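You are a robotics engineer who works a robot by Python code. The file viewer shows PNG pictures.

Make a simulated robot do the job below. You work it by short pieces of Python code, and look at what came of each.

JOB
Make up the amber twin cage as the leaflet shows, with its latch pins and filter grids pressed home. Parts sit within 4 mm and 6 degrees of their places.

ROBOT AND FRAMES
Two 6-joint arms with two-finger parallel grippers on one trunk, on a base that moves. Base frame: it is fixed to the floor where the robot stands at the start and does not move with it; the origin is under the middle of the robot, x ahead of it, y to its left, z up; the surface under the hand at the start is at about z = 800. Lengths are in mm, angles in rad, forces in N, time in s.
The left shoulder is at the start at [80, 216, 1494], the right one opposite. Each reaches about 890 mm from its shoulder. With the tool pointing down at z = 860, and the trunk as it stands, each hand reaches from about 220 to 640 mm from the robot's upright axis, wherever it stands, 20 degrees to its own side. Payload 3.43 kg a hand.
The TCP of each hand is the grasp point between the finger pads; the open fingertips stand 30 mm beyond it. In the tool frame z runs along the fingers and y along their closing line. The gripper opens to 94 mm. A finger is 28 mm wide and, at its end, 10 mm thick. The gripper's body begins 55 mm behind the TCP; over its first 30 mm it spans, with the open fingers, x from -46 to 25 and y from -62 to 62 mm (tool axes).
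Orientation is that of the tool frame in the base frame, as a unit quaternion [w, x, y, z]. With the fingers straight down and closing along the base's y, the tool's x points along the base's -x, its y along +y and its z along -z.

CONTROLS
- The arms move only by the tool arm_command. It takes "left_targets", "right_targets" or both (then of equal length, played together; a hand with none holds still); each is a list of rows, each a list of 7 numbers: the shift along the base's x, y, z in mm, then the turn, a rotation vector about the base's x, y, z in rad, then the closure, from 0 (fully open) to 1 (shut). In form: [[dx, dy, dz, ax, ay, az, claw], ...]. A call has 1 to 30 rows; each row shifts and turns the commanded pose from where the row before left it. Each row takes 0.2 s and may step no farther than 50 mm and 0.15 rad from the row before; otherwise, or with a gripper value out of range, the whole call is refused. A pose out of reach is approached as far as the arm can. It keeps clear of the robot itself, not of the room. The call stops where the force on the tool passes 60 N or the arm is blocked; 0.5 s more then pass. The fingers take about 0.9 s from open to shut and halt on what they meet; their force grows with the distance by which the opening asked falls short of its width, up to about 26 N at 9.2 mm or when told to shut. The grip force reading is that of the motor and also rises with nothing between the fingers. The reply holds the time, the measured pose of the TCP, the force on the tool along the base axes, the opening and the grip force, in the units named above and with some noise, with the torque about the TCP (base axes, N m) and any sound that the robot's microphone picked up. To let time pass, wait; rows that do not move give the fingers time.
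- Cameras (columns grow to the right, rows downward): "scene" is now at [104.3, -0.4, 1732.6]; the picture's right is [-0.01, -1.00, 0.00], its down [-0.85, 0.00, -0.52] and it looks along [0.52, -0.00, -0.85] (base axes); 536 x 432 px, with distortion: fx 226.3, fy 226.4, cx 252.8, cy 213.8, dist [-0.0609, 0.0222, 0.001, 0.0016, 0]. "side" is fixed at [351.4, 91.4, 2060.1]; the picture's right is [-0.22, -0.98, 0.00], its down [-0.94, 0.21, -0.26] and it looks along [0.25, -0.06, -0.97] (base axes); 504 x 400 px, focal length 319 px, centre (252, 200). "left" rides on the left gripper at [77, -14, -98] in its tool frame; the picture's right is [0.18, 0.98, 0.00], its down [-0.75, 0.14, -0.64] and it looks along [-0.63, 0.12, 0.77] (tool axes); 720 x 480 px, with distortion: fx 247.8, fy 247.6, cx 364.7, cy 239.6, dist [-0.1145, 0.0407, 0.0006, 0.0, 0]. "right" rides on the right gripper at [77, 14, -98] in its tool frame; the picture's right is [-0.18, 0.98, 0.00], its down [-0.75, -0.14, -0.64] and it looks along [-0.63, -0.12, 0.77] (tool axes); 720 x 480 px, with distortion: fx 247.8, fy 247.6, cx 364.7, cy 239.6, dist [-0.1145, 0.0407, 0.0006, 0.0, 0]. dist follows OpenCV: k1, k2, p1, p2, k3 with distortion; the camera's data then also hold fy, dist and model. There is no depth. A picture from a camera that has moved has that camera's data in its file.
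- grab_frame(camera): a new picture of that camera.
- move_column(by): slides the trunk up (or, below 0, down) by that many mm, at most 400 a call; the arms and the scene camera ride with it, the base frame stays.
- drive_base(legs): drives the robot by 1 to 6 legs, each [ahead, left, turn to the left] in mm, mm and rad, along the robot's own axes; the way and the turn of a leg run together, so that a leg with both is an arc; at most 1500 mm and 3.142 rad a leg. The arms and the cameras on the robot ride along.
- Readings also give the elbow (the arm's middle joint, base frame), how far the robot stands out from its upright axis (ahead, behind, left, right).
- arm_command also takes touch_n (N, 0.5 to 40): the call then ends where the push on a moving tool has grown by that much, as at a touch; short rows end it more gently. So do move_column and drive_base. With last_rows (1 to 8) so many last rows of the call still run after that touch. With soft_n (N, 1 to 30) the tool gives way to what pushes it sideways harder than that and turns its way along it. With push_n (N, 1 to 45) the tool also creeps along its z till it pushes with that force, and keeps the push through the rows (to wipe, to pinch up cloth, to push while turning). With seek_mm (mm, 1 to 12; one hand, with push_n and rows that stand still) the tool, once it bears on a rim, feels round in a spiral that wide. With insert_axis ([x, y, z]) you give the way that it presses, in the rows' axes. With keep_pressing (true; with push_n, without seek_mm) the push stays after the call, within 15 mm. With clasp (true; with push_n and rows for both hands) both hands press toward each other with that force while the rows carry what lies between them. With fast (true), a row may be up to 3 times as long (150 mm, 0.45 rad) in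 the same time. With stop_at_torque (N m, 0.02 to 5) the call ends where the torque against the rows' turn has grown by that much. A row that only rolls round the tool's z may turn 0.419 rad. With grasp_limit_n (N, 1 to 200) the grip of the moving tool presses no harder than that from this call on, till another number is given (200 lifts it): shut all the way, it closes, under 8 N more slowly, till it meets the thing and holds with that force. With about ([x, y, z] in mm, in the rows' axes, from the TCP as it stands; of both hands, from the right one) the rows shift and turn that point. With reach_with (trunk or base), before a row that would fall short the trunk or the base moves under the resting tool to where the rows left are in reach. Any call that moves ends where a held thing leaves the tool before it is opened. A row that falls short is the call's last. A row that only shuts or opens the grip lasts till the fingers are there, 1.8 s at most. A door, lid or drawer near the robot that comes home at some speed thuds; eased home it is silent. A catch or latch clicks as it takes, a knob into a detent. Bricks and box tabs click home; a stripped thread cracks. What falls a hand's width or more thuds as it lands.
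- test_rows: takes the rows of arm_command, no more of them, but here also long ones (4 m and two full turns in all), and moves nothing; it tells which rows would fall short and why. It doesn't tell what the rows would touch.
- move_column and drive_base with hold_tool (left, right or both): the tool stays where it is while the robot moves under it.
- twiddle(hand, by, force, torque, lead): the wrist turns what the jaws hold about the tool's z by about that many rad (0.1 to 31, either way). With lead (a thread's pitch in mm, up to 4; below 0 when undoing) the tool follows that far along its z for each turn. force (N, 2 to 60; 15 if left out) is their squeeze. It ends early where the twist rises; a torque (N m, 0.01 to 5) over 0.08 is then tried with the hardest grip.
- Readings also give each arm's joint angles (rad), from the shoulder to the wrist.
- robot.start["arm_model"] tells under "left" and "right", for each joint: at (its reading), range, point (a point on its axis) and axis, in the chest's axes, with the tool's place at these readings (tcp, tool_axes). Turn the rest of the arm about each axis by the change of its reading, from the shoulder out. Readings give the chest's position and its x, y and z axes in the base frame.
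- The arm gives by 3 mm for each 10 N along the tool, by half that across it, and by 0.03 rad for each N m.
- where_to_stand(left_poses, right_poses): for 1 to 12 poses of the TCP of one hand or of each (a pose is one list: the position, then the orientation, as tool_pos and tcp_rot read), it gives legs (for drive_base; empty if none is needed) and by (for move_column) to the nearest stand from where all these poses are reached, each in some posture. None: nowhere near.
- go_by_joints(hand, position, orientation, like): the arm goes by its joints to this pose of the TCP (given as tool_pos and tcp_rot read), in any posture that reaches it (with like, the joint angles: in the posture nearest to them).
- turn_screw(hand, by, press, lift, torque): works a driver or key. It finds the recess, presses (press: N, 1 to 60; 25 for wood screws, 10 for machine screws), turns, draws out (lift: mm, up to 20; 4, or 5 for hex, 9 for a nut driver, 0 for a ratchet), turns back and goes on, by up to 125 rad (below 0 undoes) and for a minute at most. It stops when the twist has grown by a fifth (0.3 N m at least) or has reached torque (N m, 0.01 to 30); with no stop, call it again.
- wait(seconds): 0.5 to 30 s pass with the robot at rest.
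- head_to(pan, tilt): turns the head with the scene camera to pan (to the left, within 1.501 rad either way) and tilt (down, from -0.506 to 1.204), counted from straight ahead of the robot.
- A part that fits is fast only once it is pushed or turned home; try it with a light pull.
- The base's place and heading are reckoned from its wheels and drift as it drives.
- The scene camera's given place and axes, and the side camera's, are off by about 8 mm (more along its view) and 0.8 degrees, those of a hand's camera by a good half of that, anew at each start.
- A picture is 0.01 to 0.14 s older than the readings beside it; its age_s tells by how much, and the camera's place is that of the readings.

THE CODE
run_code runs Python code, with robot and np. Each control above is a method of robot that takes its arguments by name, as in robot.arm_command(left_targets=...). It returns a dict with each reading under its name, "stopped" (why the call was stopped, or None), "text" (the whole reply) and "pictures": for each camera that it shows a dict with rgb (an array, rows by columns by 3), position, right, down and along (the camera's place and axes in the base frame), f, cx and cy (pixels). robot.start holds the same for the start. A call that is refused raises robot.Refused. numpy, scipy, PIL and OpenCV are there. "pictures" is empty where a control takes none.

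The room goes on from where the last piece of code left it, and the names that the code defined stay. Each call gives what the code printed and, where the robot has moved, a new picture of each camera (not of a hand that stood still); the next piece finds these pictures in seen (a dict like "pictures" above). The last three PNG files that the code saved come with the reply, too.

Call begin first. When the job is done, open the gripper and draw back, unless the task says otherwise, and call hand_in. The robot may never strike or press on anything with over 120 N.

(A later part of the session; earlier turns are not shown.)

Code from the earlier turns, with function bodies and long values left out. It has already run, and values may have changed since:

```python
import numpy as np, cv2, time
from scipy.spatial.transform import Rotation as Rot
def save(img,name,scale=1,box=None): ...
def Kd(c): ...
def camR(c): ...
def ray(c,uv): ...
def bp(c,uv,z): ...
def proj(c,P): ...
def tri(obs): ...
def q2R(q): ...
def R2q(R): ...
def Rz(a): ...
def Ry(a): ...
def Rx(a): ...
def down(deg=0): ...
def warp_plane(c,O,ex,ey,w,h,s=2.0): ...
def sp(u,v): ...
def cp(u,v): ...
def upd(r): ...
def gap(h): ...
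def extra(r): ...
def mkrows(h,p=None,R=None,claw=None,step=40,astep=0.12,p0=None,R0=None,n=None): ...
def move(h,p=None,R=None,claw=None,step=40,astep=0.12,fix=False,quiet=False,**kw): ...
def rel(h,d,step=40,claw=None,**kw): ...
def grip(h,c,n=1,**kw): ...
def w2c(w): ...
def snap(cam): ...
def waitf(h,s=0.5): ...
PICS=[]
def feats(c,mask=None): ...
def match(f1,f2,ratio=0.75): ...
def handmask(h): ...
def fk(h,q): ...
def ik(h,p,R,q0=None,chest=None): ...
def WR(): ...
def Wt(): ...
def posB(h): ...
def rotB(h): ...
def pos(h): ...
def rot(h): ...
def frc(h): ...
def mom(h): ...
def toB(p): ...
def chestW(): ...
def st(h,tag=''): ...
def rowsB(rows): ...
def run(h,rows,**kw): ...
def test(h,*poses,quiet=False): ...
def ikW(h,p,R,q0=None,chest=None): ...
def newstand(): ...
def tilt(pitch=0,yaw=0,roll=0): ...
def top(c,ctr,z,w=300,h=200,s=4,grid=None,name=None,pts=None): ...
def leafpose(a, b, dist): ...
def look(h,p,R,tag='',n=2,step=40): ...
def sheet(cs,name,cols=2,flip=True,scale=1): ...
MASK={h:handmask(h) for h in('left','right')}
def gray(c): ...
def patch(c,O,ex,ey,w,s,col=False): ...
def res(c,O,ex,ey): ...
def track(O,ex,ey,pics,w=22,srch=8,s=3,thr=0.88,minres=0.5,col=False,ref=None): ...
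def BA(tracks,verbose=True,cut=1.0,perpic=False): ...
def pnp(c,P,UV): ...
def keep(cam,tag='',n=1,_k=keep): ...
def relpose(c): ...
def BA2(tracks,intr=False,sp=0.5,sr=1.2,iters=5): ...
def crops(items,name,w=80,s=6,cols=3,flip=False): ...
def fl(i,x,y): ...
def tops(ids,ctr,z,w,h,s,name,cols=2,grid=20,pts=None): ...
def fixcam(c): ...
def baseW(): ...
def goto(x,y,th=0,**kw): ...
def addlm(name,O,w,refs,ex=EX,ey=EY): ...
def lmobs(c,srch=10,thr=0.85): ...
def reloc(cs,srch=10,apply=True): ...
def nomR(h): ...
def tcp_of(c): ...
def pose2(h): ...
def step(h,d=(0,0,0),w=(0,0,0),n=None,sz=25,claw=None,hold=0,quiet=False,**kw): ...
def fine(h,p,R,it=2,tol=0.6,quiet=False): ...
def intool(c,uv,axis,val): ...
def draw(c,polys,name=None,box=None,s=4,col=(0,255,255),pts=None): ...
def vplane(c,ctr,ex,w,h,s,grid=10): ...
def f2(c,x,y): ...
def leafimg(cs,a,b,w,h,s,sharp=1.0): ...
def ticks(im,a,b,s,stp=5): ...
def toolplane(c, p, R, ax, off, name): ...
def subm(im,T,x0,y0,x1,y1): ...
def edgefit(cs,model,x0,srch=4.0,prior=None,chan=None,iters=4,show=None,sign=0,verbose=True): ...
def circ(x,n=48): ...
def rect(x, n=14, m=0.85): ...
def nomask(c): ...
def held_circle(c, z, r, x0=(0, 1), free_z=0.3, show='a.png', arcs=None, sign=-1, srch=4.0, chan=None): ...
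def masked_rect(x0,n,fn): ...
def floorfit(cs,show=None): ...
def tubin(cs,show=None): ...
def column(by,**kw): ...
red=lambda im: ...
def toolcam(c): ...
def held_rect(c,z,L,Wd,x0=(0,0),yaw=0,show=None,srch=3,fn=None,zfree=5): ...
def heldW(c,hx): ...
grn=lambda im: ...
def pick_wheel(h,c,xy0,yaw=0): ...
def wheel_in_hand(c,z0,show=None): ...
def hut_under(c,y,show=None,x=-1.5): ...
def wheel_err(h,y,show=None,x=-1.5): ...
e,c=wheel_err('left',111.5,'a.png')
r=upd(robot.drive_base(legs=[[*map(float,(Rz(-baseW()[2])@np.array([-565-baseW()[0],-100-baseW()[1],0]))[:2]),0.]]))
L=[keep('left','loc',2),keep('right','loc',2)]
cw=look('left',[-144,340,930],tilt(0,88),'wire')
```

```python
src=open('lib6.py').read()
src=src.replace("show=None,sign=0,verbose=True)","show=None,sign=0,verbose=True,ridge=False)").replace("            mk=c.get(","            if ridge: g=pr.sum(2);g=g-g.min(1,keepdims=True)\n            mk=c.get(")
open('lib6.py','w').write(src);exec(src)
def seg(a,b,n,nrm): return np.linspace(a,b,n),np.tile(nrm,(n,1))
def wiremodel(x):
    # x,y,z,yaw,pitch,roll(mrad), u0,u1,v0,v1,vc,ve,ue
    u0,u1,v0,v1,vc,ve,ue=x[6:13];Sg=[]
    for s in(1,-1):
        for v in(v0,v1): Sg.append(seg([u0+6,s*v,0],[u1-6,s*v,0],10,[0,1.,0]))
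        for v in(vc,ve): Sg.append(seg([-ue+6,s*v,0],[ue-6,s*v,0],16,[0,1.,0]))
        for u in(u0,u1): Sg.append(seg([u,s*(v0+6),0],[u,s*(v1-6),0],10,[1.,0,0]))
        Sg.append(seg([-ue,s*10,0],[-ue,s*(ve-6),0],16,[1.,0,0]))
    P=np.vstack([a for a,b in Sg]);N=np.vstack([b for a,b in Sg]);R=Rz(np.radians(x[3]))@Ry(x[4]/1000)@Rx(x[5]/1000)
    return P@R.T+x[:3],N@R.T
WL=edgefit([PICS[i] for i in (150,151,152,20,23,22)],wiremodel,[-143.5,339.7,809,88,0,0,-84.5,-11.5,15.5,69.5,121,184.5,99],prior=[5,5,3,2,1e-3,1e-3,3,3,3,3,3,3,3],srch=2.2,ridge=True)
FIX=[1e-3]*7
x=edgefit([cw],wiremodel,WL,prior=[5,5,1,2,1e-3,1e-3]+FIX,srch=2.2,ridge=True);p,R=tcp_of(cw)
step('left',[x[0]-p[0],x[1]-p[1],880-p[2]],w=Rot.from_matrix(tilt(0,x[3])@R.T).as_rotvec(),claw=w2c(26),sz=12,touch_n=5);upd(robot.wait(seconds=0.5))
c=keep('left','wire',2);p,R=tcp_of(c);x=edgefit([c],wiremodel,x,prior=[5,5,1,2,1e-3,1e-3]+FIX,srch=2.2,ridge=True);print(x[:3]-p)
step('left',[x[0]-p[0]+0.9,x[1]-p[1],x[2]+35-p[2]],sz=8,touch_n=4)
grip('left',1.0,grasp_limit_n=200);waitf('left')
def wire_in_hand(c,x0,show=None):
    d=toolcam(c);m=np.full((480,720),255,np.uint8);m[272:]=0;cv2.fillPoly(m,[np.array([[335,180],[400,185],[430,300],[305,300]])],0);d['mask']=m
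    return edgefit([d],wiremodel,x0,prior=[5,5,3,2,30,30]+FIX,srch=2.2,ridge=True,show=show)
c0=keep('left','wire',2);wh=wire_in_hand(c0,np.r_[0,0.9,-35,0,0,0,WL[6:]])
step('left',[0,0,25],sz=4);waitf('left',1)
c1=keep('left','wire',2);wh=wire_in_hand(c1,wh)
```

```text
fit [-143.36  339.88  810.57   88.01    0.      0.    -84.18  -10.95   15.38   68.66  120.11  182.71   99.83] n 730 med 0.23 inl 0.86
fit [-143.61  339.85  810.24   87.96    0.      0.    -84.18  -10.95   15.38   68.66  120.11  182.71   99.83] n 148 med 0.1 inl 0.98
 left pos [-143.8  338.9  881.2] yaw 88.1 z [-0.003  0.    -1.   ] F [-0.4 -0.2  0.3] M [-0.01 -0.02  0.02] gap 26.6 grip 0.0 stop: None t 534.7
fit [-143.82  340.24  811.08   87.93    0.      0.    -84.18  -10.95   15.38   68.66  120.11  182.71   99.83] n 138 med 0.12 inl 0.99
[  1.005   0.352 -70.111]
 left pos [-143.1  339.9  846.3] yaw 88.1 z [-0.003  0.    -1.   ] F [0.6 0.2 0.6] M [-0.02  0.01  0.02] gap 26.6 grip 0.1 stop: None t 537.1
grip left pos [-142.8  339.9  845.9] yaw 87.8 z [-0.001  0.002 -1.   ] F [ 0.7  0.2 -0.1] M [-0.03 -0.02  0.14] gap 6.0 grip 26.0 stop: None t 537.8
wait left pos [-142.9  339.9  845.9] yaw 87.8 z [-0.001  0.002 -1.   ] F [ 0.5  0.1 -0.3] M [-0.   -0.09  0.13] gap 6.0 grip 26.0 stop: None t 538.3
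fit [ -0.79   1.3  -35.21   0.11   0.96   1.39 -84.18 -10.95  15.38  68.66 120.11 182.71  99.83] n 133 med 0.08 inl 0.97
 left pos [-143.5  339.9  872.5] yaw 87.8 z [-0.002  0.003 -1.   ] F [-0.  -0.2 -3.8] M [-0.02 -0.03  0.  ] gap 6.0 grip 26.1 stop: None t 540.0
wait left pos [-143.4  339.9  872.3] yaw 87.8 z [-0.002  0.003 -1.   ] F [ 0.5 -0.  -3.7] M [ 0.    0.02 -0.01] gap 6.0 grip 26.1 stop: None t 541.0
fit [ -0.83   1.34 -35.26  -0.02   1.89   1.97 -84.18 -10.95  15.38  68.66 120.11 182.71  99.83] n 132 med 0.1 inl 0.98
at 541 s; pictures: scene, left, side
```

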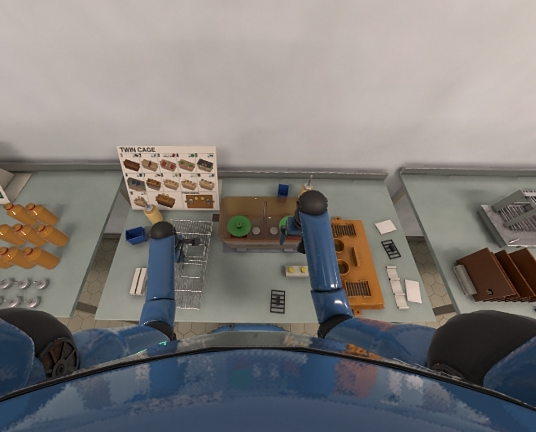

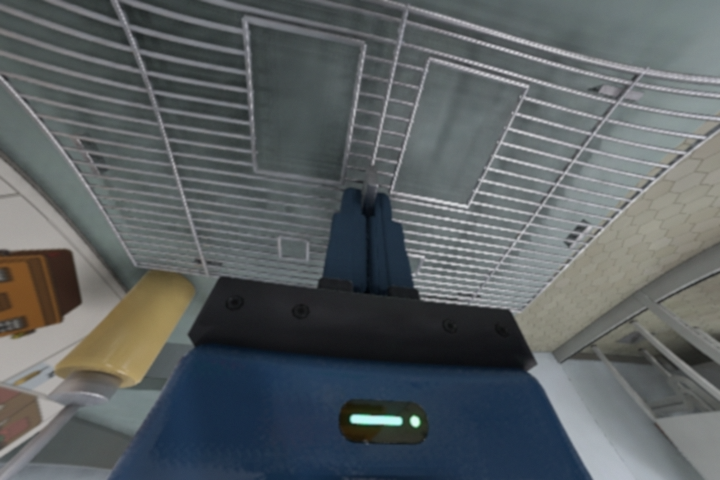

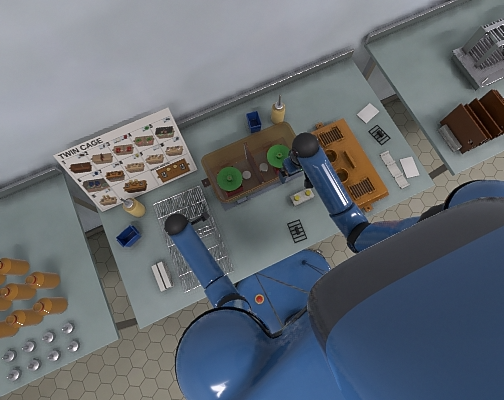

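```python
move('right',[-120,-380,1030],tilt(0,0),quiet=True)
ok=test('left',([-143,340,1012],tilt(0,88)),([-100,200,1012],tilt(0,60)),([-40,60,1012],tilt(0,0)),([-2,-1,1012],None),([-2,-1,970],None))
if ok:
    move('left',[-143,340,1012],tilt(0,88),step=15,touch_n=8)
    move('left',[-100,200,1012],tilt(0,60),step=20,astep=0.06,quiet=True)
    move('left',[-40,60,1012],tilt(0,0),step=20,astep=0.07,quiet=True)
    move('left',[-2,-1,1012],tilt(0,0),step=15,quiet=True)
    fine('left',[-2,-1,1005],tilt(0,0),it=1);upd(robot.wait(seconds=0.5))
    c=keep('left','wireplace',3);wh=wire_in_hand(c,wh);hp,hR=heldW(c,wh);print(hp,np.degrees(np.arctan2(hR[1,0],hR[0,0])))
    tops([c],(0,0),938.9,480,260,3.3,'a.png',cols=1,grid=10)
```

```text
left 8 rows: every row is in reach
 left pos [-141.2  339.7 1011. ] yaw 88.1 z [ 0.006 -0.008 -1.   ] F [ 0.4  0.4 -3.7] M [-0.   -0.02  0.02] gap 6.0 grip 26.0 stop: None t 549.7
fine left [  -2.4   -0.4 1005.5] err [-0.4  0.6  0.5] [ 0.9 -0.2  1.9] F [-0.1 -0.6 -3.3]
fit [ -1.09   0.66 -35.2    0.09   2.93   2.18 -84.18 -10.95  15.38  68.66 120.11 182.71  99.83] n 113 med 0.09 inl 0.96
[ -3.448  -0.616 969.758] 0.21900579459266248
at 558 s; pictures: scene, right, left, side, a.png
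```

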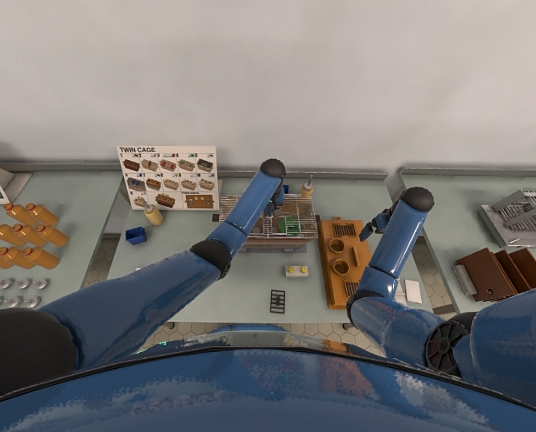

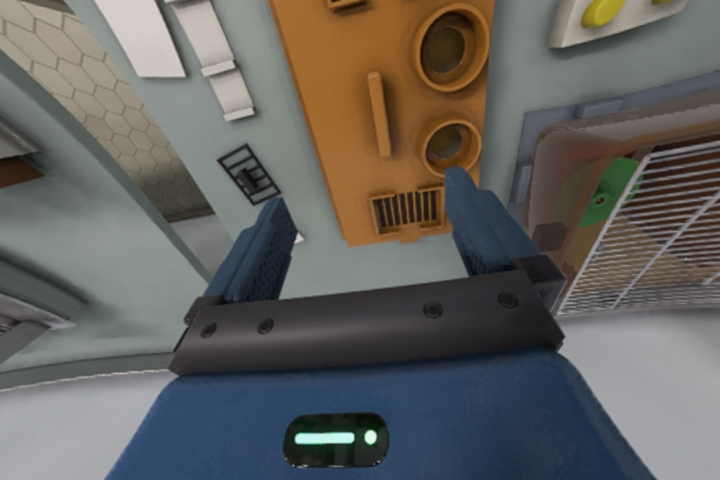

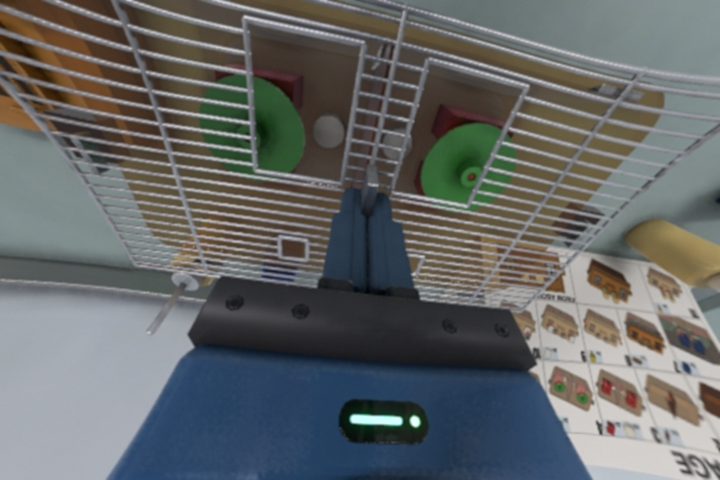

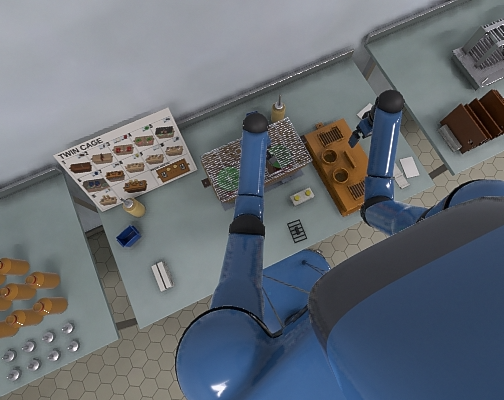

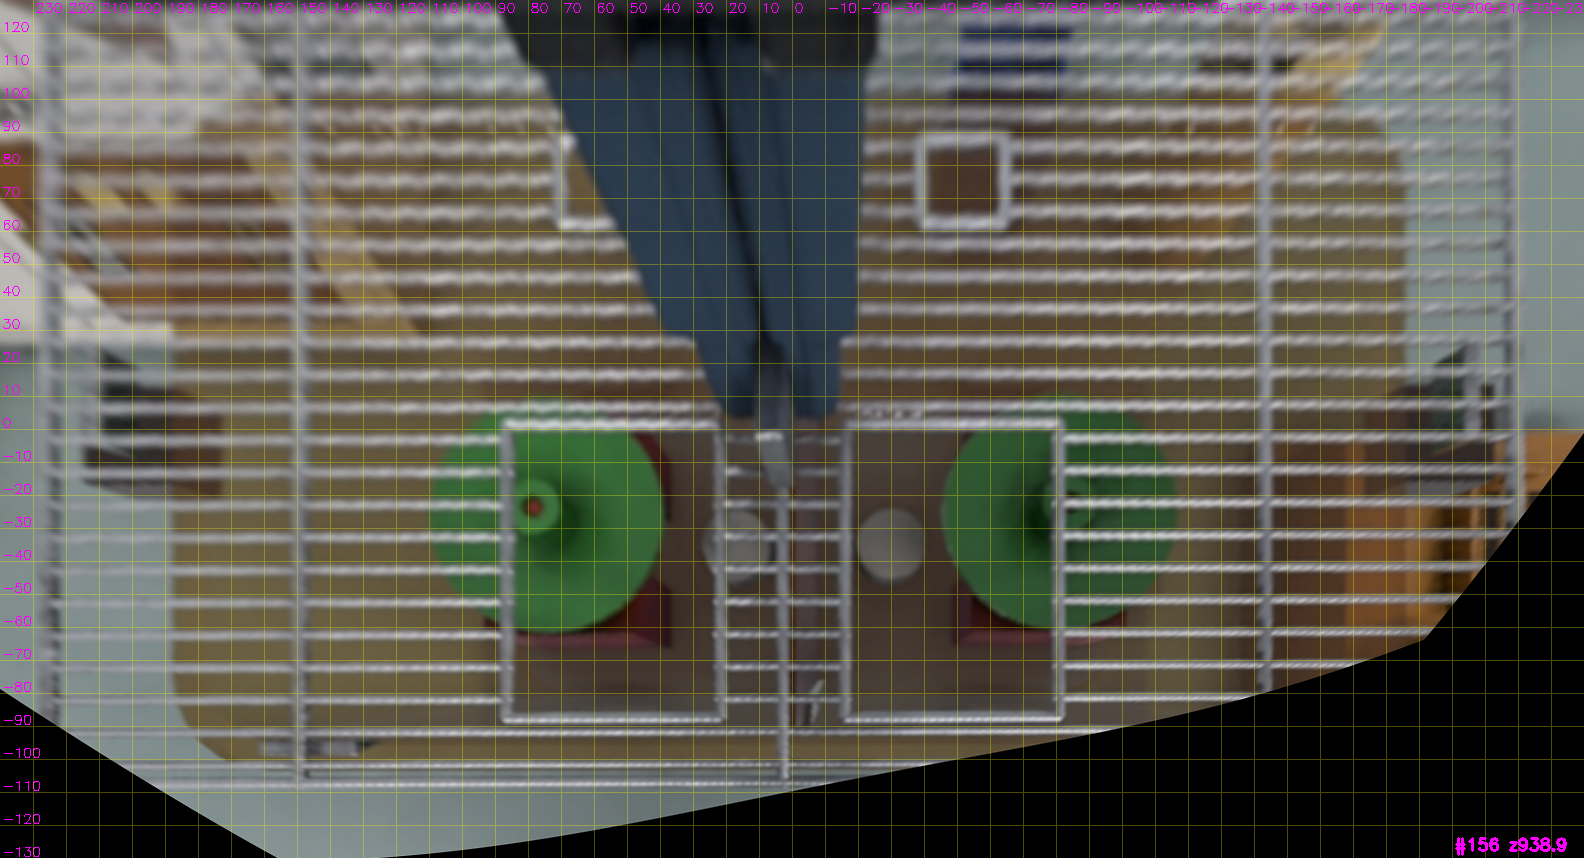

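```python
step('left',[0.8,1.3,-18],w=[0,0,-0.004],sz=4,touch_n=3,hold=2);upd(robot.wait(seconds=0.5))
c=keep('left','wireplace',3);wh=wire_in_hand(c,wh);hp,hR=heldW(c,wh);print(hp,np.degrees(np.arctan2(hR[1,0],hR[0,0])))
r=step('left',[0,0,-15],sz=1,touch_n=5);waitf('left')
c2=keep('left','wireplace',3);wh=wire_in_hand(c2,wh);hp,hR=heldW(c2,wh);print(hp,np.degrees(np.arctan2(hR[1,0],hR[0,0])),hR[:,2])
tops([c,c2],(-20,0),938.9,480,200,3.3,'a.png',cols=1,grid=10)
```

```text
left pos [ -0.3  -0.9 986.5] yaw -0.5 z [ 0.     0.002 -1.   ] F [-0.   0.3 -2.4] M [-0.01 -0.01  0.  ] gap 6.0 grip 25.7 stop: None t 559.7
fit [ -1.11   0.67 -35.12   0.07   1.17   1.88 -84.18 -10.95  15.38  68.66 120.11 182.71  99.83] n 114 med 0.08 inl 0.96
[ -2.808   1.325 951.132] -0.36294644228238937
 left pos [ -1.2   0.5 980.6] yaw -0.4 z [-0.009 -0.007 -1.   ] F [ 0.2 -0.  -1.2] M [-0.22  0.21 -0.01] gap 6.0 grip 26.5 stop: stopped in row 10 (left hand): the force on the tool changed by as much as was asked; the commanded pose now lies on the row's line, as far along as the tool got t 562.7
   >> stopped in row 10 (left hand): the force on the tool changed by as much as was asked; the commanded pose now lies on the row's line, as far along as the tool got
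wait left pos [ -1.1   0.3 980.8] yaw -0.5 z [-0.007 -0.007 -1.   ] F [ 0.2  0.1 -0.8] M [-0.21  0.2  -0.05] gap 6.0 grip 26.1 stop: None t 563.2
fit [ -1.2    0.6  -35.18   0.07   6.47  -5.43 -84.18 -10.95  15.38  68.66 120.11 182.71  99.83] n 113 med 0.12 inl 0.96
[ -2.837  -1.405 945.711] -0.513363427786596 [0.006 0.007 1.   ]
at 563 s; pictures: scene, left, side, a.png
```

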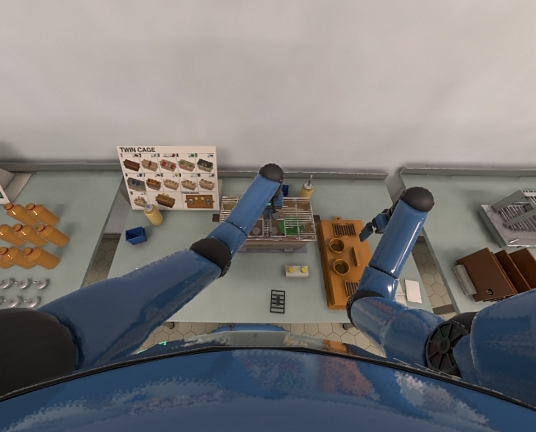

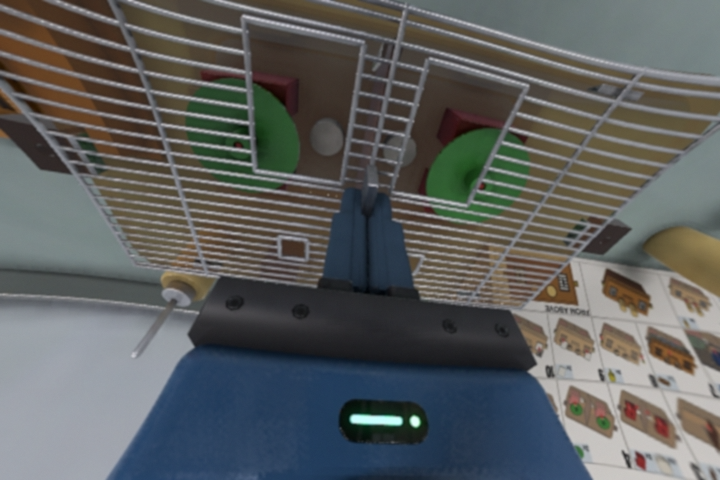

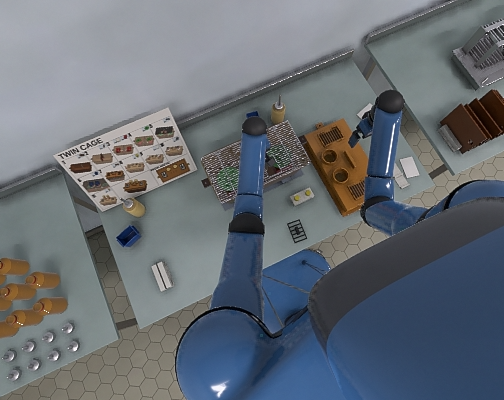

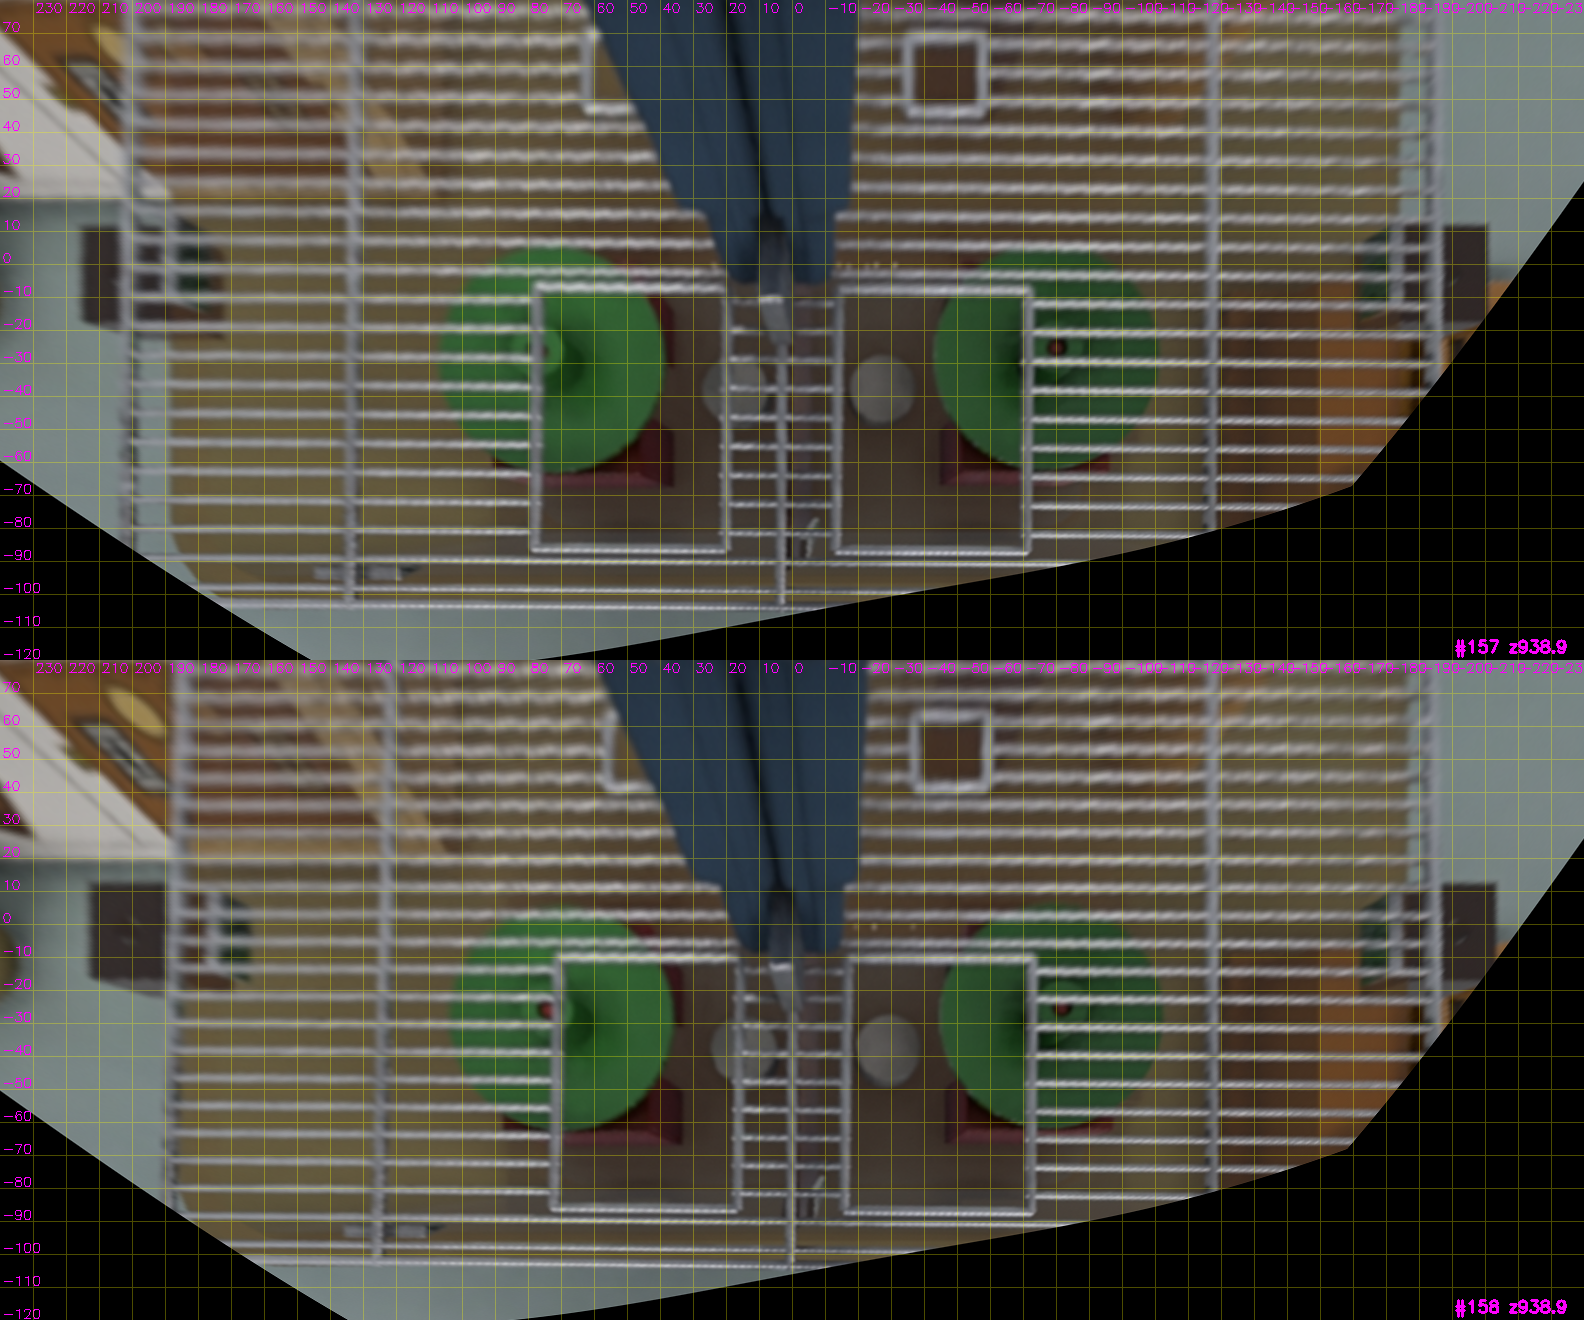

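```python
def tabs_in(c):
    # the two latch tabs' outer edges at rim height -> tub centre and yaw
    def mod(x):
        Sg=[]
        for s in(1,-1):
            Sg+= [seg([-11,s*x[4],0],[11,s*x[4],0],8,[0,s*1.,0]),seg([15,s*200,0],[15,s*211,0],6,[1.,0,0])]
        P=np.vstack([a for a,b in Sg]);N=np.vstack([b for a,b in Sg]);R=Rz(np.radians(x[3]));return P@R.T+x[:3],N@R.T
    return edgefit([nomask(c)],mod,[-2.5,0,938.9,0,214],prior=[5,5,0.5,1,0.1],srch=4,sign=1)
step('left',[0.5,0.6,4],w=[0,0,0.008],hold=3);upd(robot.wait(seconds=0.5))
c=keep('left','wireplace',3);wh=wire_in_hand(c,wh);hp,hR=heldW(c,wh);t=tabs_in(c);print('lid-tub',hp-t[:3],np.degrees(np.arctan2(hR[1,0],hR[0,0]))-t[3],hR[:,2])
```

```text
left pos [ -0.8   1.3 985. ] yaw -0.0 z [ 0.002  0.004 -1.   ] F [ 0.2  0.1 -2.9] M [-0.   -0.02 -0.03] gap 6.0 grip 26.0 stop: None t 564.1
fit [ -1.19   0.7  -35.24   0.08   8.57   0.1  -84.18 -10.95  15.38  68.66 120.11 182.71  99.83] n 117 med 0.1 inl 0.96
fit [ -1.39   1.48 938.04   0.13 213.99] n 25 med 0.05 inl 1.0
lid-tub [-0.163 -0.418 10.847] 0.0326157998449256 [-0.002 -0.003  1.   ]
at 565 s; pictures: scene, left, side
```

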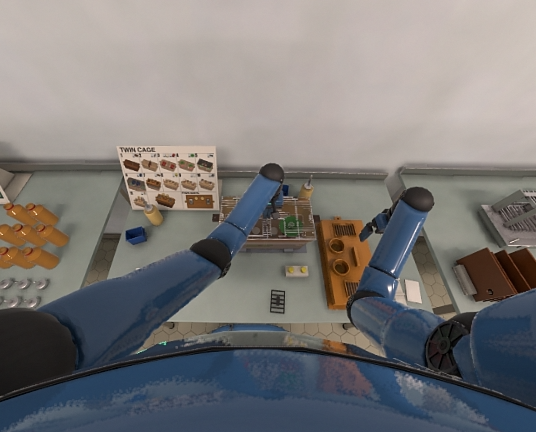

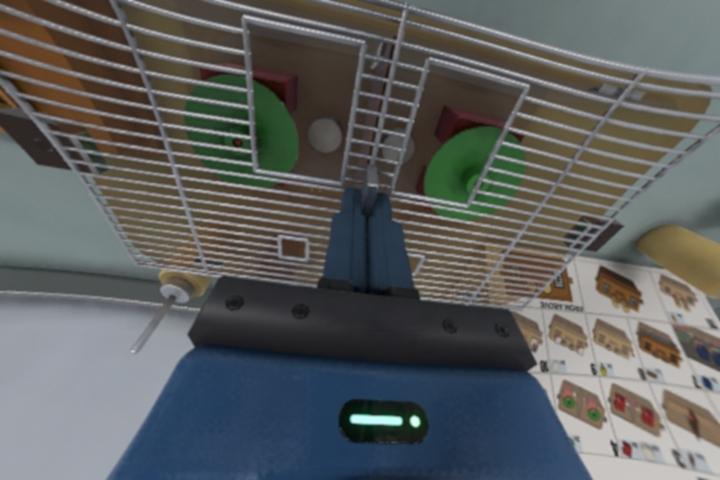

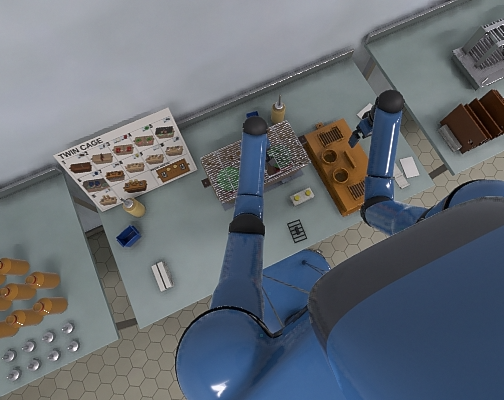

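```python
r=step('left',[0.3,0.3,-13],sz=1,touch_n=6);waitf('left')
c=keep('left','wireplace',3);wh=wire_in_hand(c,wh);hp,hR=heldW(c,wh);t=tabs_in(c);print('lid-tub',hp-t[:3],np.degrees(np.arctan2(hR[1,0],hR[0,0]))-t[3],hR[:,2])
```

```text
left pos [  0.4  -0.3 977.2] yaw 0.1 z [ 0.004  0.002 -1.   ] F [ 2.   0.1 -2.7] M [-0.02 -0.09  0.01] gap 6.0 grip 26.5 stop: stopped in row 13 (left hand): the force on the tool changed by as much as was asked; the commanded pose now lies on the row's line, as far along as the tool got t 567.7
   >> stopped in row 13 (left hand): the force on the tool changed by as much as was asked; the commanded pose now lies on the row's line, as far along as the tool got
wait left pos [  0.4  -0.3 977.3] yaw 0.1 z [ 0.004  0.002 -1.   ] F [ 1.6  0.6 -2.9] M [-0.02 -0.06  0.02] gap 6.0 grip 26.2 stop: None t 568.2
fit [ -1.19   0.71 -35.23   0.08   8.16   0.5  -84.18 -10.95  15.38  68.66 120.11 182.71  99.83] n 117 med 0.1 inl 0.96
fit [ -3.02   0.51 938.85   0.06 214.  ] n 21 med 0.06 inl 1.0
lid-tub [ 1.4   -0.799  3.058] 0.09343948951963513 [-0.002 -0.002  1.   ]
at 568 s; pictures: scene, left, side
```

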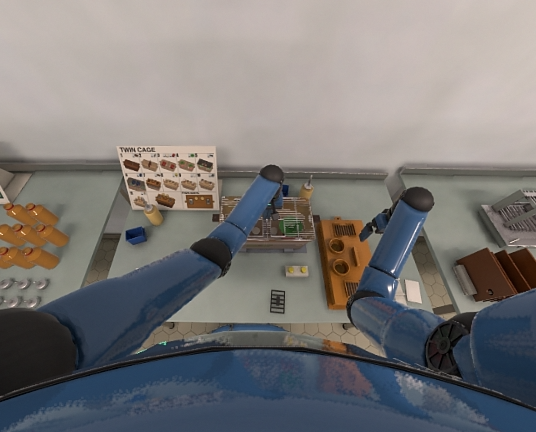

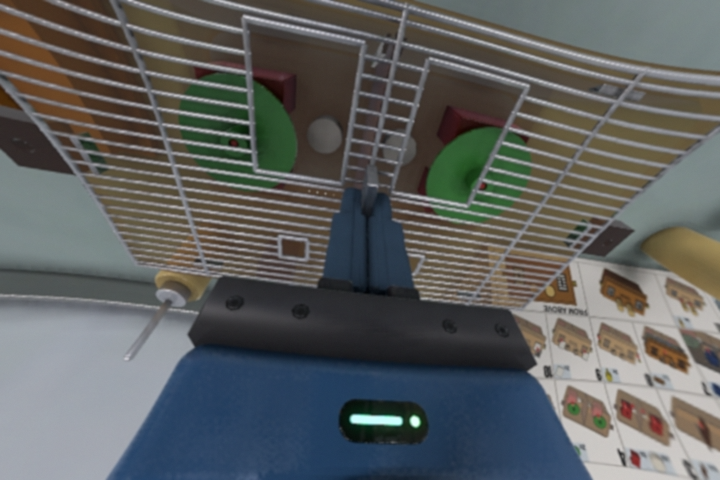

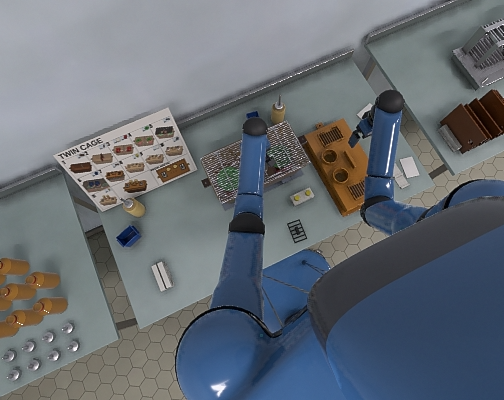

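```python
step('left',[0.3,0,-1.5],n=3,hold=3)
grip('left',w2c(24));step('left',[0,0,50],sz=10,quiet=True)
k1=look('left',[20,0,1060],tilt(0,0),'wirechk');t=tabs_in(k1)
x=edgefit([k1],wiremodel,np.r_[-2,0,941.5,0,0,0,WL[6:]],prior=[5,5,3,2,30,30]+FIX,srch=2.2,ridge=True);print('lid-tub',x[:3]-t[:3],x[3]-t[3])
k2=look('left',[0,110,1040],tilt(0,90),'wirechk');k3=look('left',[0,60,1040],tilt(0,-90),'wirechk')
tops([k1,k2,k3],(0,0),940,450,230,3.3,'a.png',cols=1,grid=20)
```

```text
left pos [  0.5  -0.5 976.8] yaw -0.0 z [ 0.006  0.001 -1.   ] F [3.3 1.2 0.1] M [-0.06 -0.19  0.  ] gap 6.0 grip 26.4 stop: None t 569.5
grip left pos [  0.4  -0.2 974.5] yaw -0.0 z [ 0.004  0.002 -1.   ] F [-0.1  0.2 -0.3] M [-0.01 -0.01 -0.01] gap 23.9 grip 0.0 stop: None t 571.1
fit [ -1.65   1.61 939.22   0.07 214.01] n 20 med 0.03 inl 1.0
fit [  0.16   0.82 941.07   0.12   2.69  -0.37 -84.18 -10.95  15.38  68.66 120.11 182.71  99.83] n 127 med 0.11 inl 0.92
lid-tub [ 1.811 -0.789  1.85 ] 0.049342958888685715
at 583 s; pictures: scene, left, side
```

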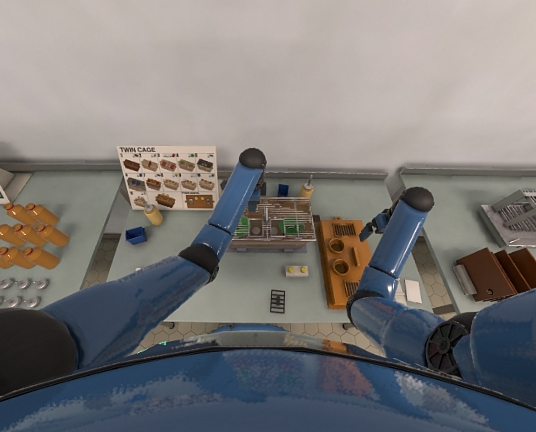

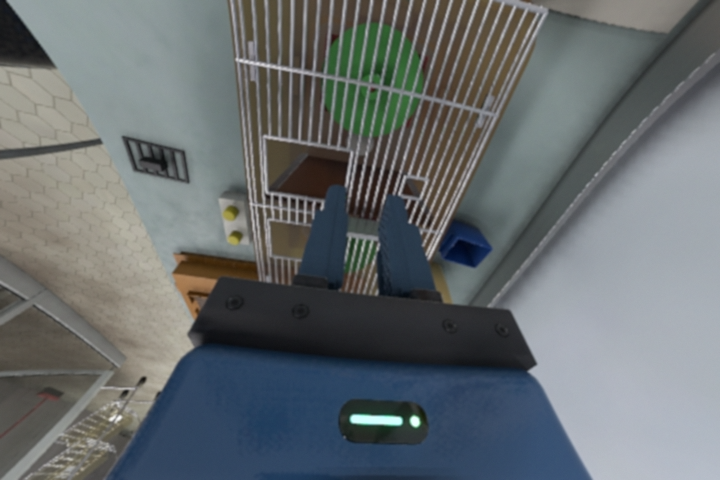

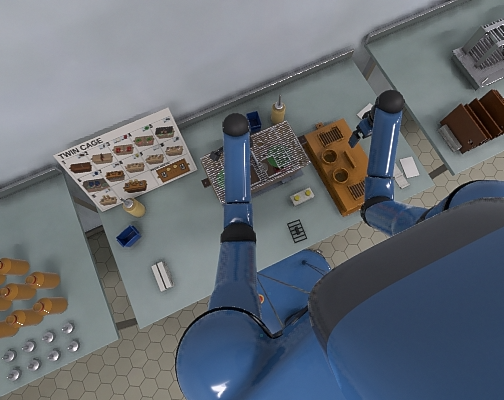

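```python
tops([k2,k3],(0,100),940,220,230,3.6,'a.png',cols=2,grid=10)
for k in (k2,k3):
    d=dict(k);m=MASK['left'].copy();m[180:,300:430]=0;d['mask']=m
    x=edgefit([d],wiremodel,np.r_[-1,0,941.2,0,0,0,WL[6:]],prior=[5,5,1,1,3,3]+FIX,srch=2.2,ridge=True)
```

```text
fit [  0.85  -0.7  941.35   0.03   0.44  -1.13 -84.18 -10.95  15.38  68.66 120.11 182.71  99.83] n 60 med 0.12 inl 1.0
fit [ -0.4   -0.8  941.48   0.11  -0.01   2.95 -84.18 -10.95  15.38  68.66 120.11 182.71  99.83] n 47 med 0.13 inl 1.0
at 583 s; pictures: a.png
```

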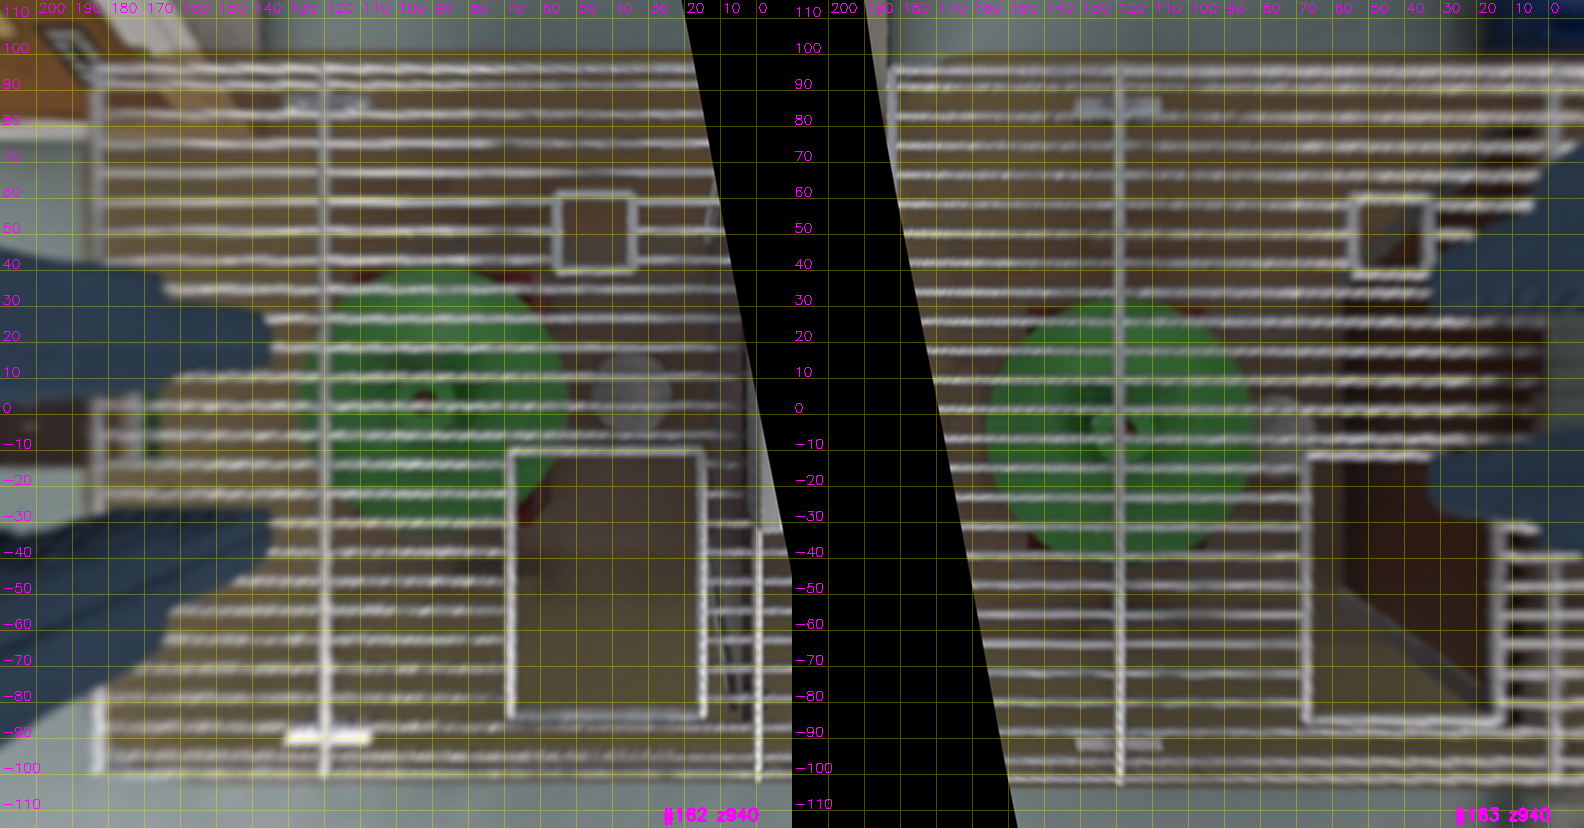

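```python
print(tri([fl(18,158,213),fl(20,418,462),fl(22,205,960)]))
move('left',[-80,330,1040],tilt(0,0),claw=0,quiet=True)
Hp=[]
Hp.append(look('left',[-110,540,1010],tilt(0,10),'hop'))
Hp.append(look('left',[-80,560,950],tilt(0,30),'hop'))
Hp.append(look('left',[-100,520,930],tilt(20,70),'hop'))
Hp.append(look('left',[-150,560,915],tilt(30,0),'hop'))
crops([(c,(-75,570,835)) for c in Hp if c is not None]+[(PICS[22],(-75,570,835)),(PICS[98],(-75,570,835))],'a.png',w=130,s=4)
```

```text
(array([-40.084, 548.59 , 860.541]), [3.02, 2.12, 2.1])
at 595 s; pictures: scene, left, side, a.png
```

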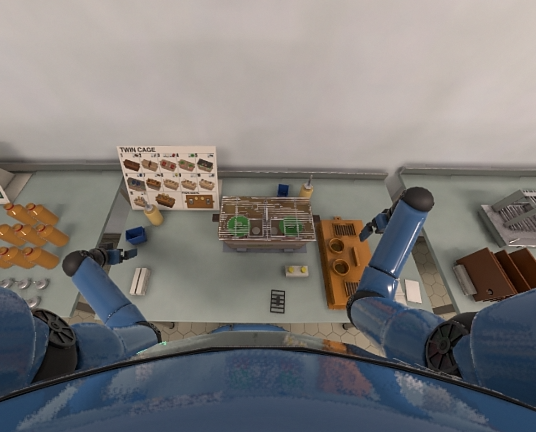

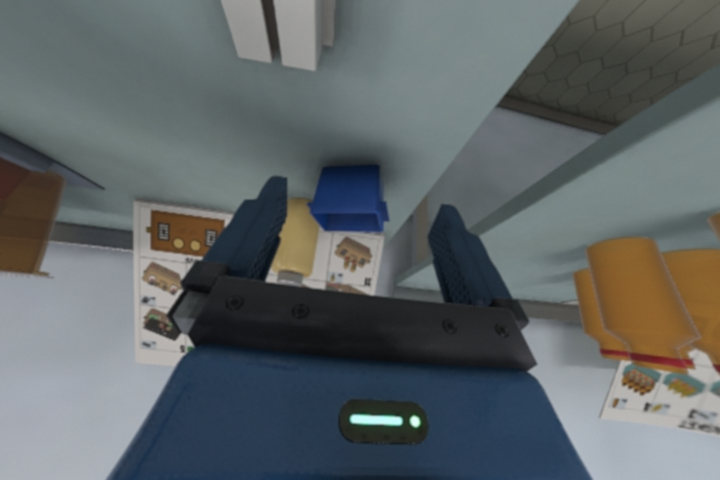

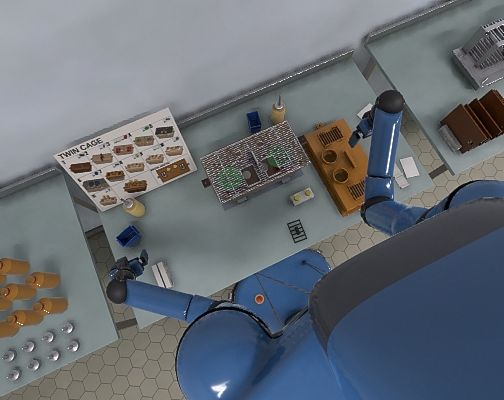

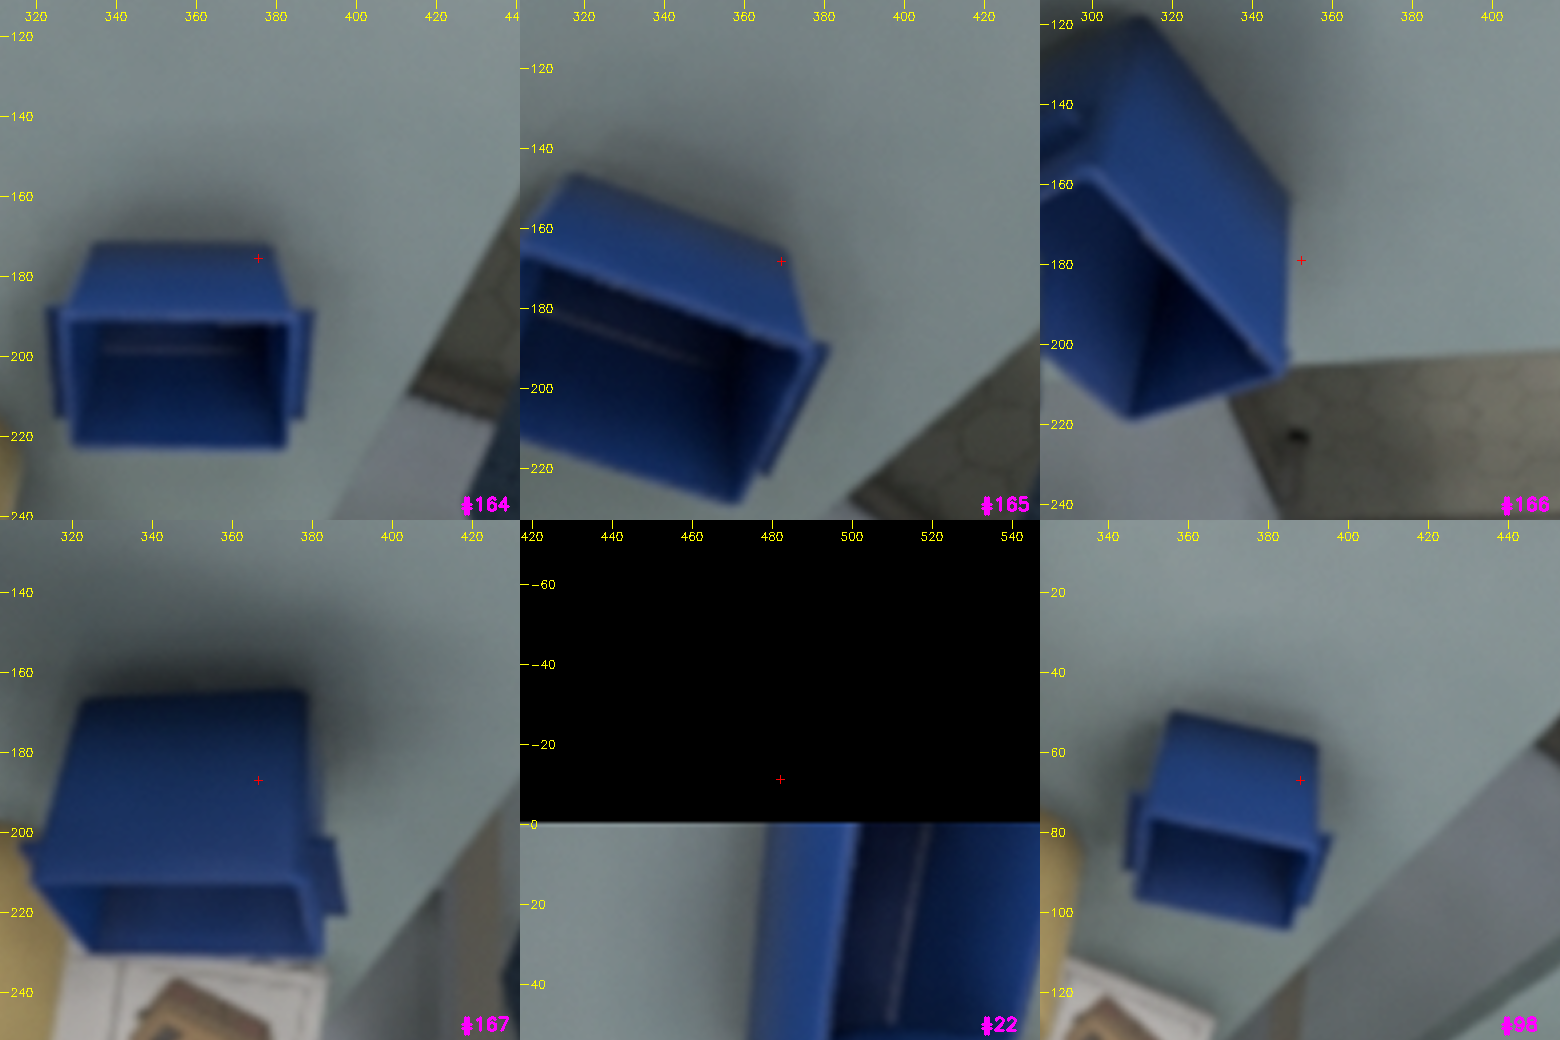

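```python
def T(*o): 
    X_,e=tri([(PICS[i],(u,v)) for i,u,v in o]);print(X_.round(1),e);return X_
print('rim');a=T((164,326.5,188.5),(166,300,155.5),(167,309,210),(98,349,74.5));b=T((164,385,188.5),(165,377,189),(166,349.5,208),(167,378,210.5),(98,392,82.5))
c_=T((164,383,223.5),(165,358,229.5),(166,310,219.5),(167,383.5,231.5),(98,386,104.5));d=T((164,328.5,223),(167,323,230.5),(98,346.5,96.5))
print((a+b+c_+d)/4,np.linalg.norm(a-b),np.linalg.norm(b-c_))
print('ledge');T((164,390,188),(165,382,189),(167,386,201.5),(98,396.5,80.5));T((164,387,215.5),(165,366.5,222),(167,389,221),(98,390.5,98.5))
print('foot');T((164,334,171.5),(165,317,146),(166,313,117),(167,322,167),(98,356,49.5));T((164,379,172),(165,370.5,165),(166,350,163),(167,378.5,164),(98,393,58))
blu=lambda im:(im[...,2]-0.5*im[...,0]-0.5*im[...,1])
```

```text
rim
[-49.  518.5 856.8] [0.78, 1.25, 1.35, 0.71]
[-72.3 582.  857.2] [0.8, 0.71, 1.9, 1.1, 0.96]
[-26.3 599.  857. ] [0.24, 0.99, 0.26, 0.34, 0.63]
[ -4.  533.4 857.7] [0.7, 0.79, 1.12]
[-37.892 558.237 857.168] 67.65759384268334 49.086121886273105
ledge
[-70.1 590.3 844.6] [0.07, 0.49, 0.3, 0.58]
[-33.2 603.1 846.7] [0.74, 0.14, 0.22, 0.44]
foot
[-47.2 523.  801.5] [0.75, 0.79, 0.83, 0.43, 0.81]
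[-67.2 580.2 800.5] [0.58, 1.33, 0.33, 0.69, 1.54]
at 595 s; pictures: none, as the robot has not moved
```

```python
move('left',[-110,560,980],tilt(0,0),quiet=True)
ch=look('left',[-38,558,960],tilt(0,-70.6),'hop')
HOP=edgefit([ch,PICS[164],PICS[165],PICS[98]],rect,[-37.9,558.2,857.2,-70.6,67.7,49],srch=2,chan=blu,sign=-1,show='a.png')
tops([ch,164,165],(-38,558),857.2,100,90,5,'b.png',cols=3,grid=10)
```

```text
fit [-37.14 558.98 856.58 -70.86  71.33  50.2 ] n 128 med 0.3 inl 0.68
at 599 s; pictures: scene, left, side, a.png, b.png
```

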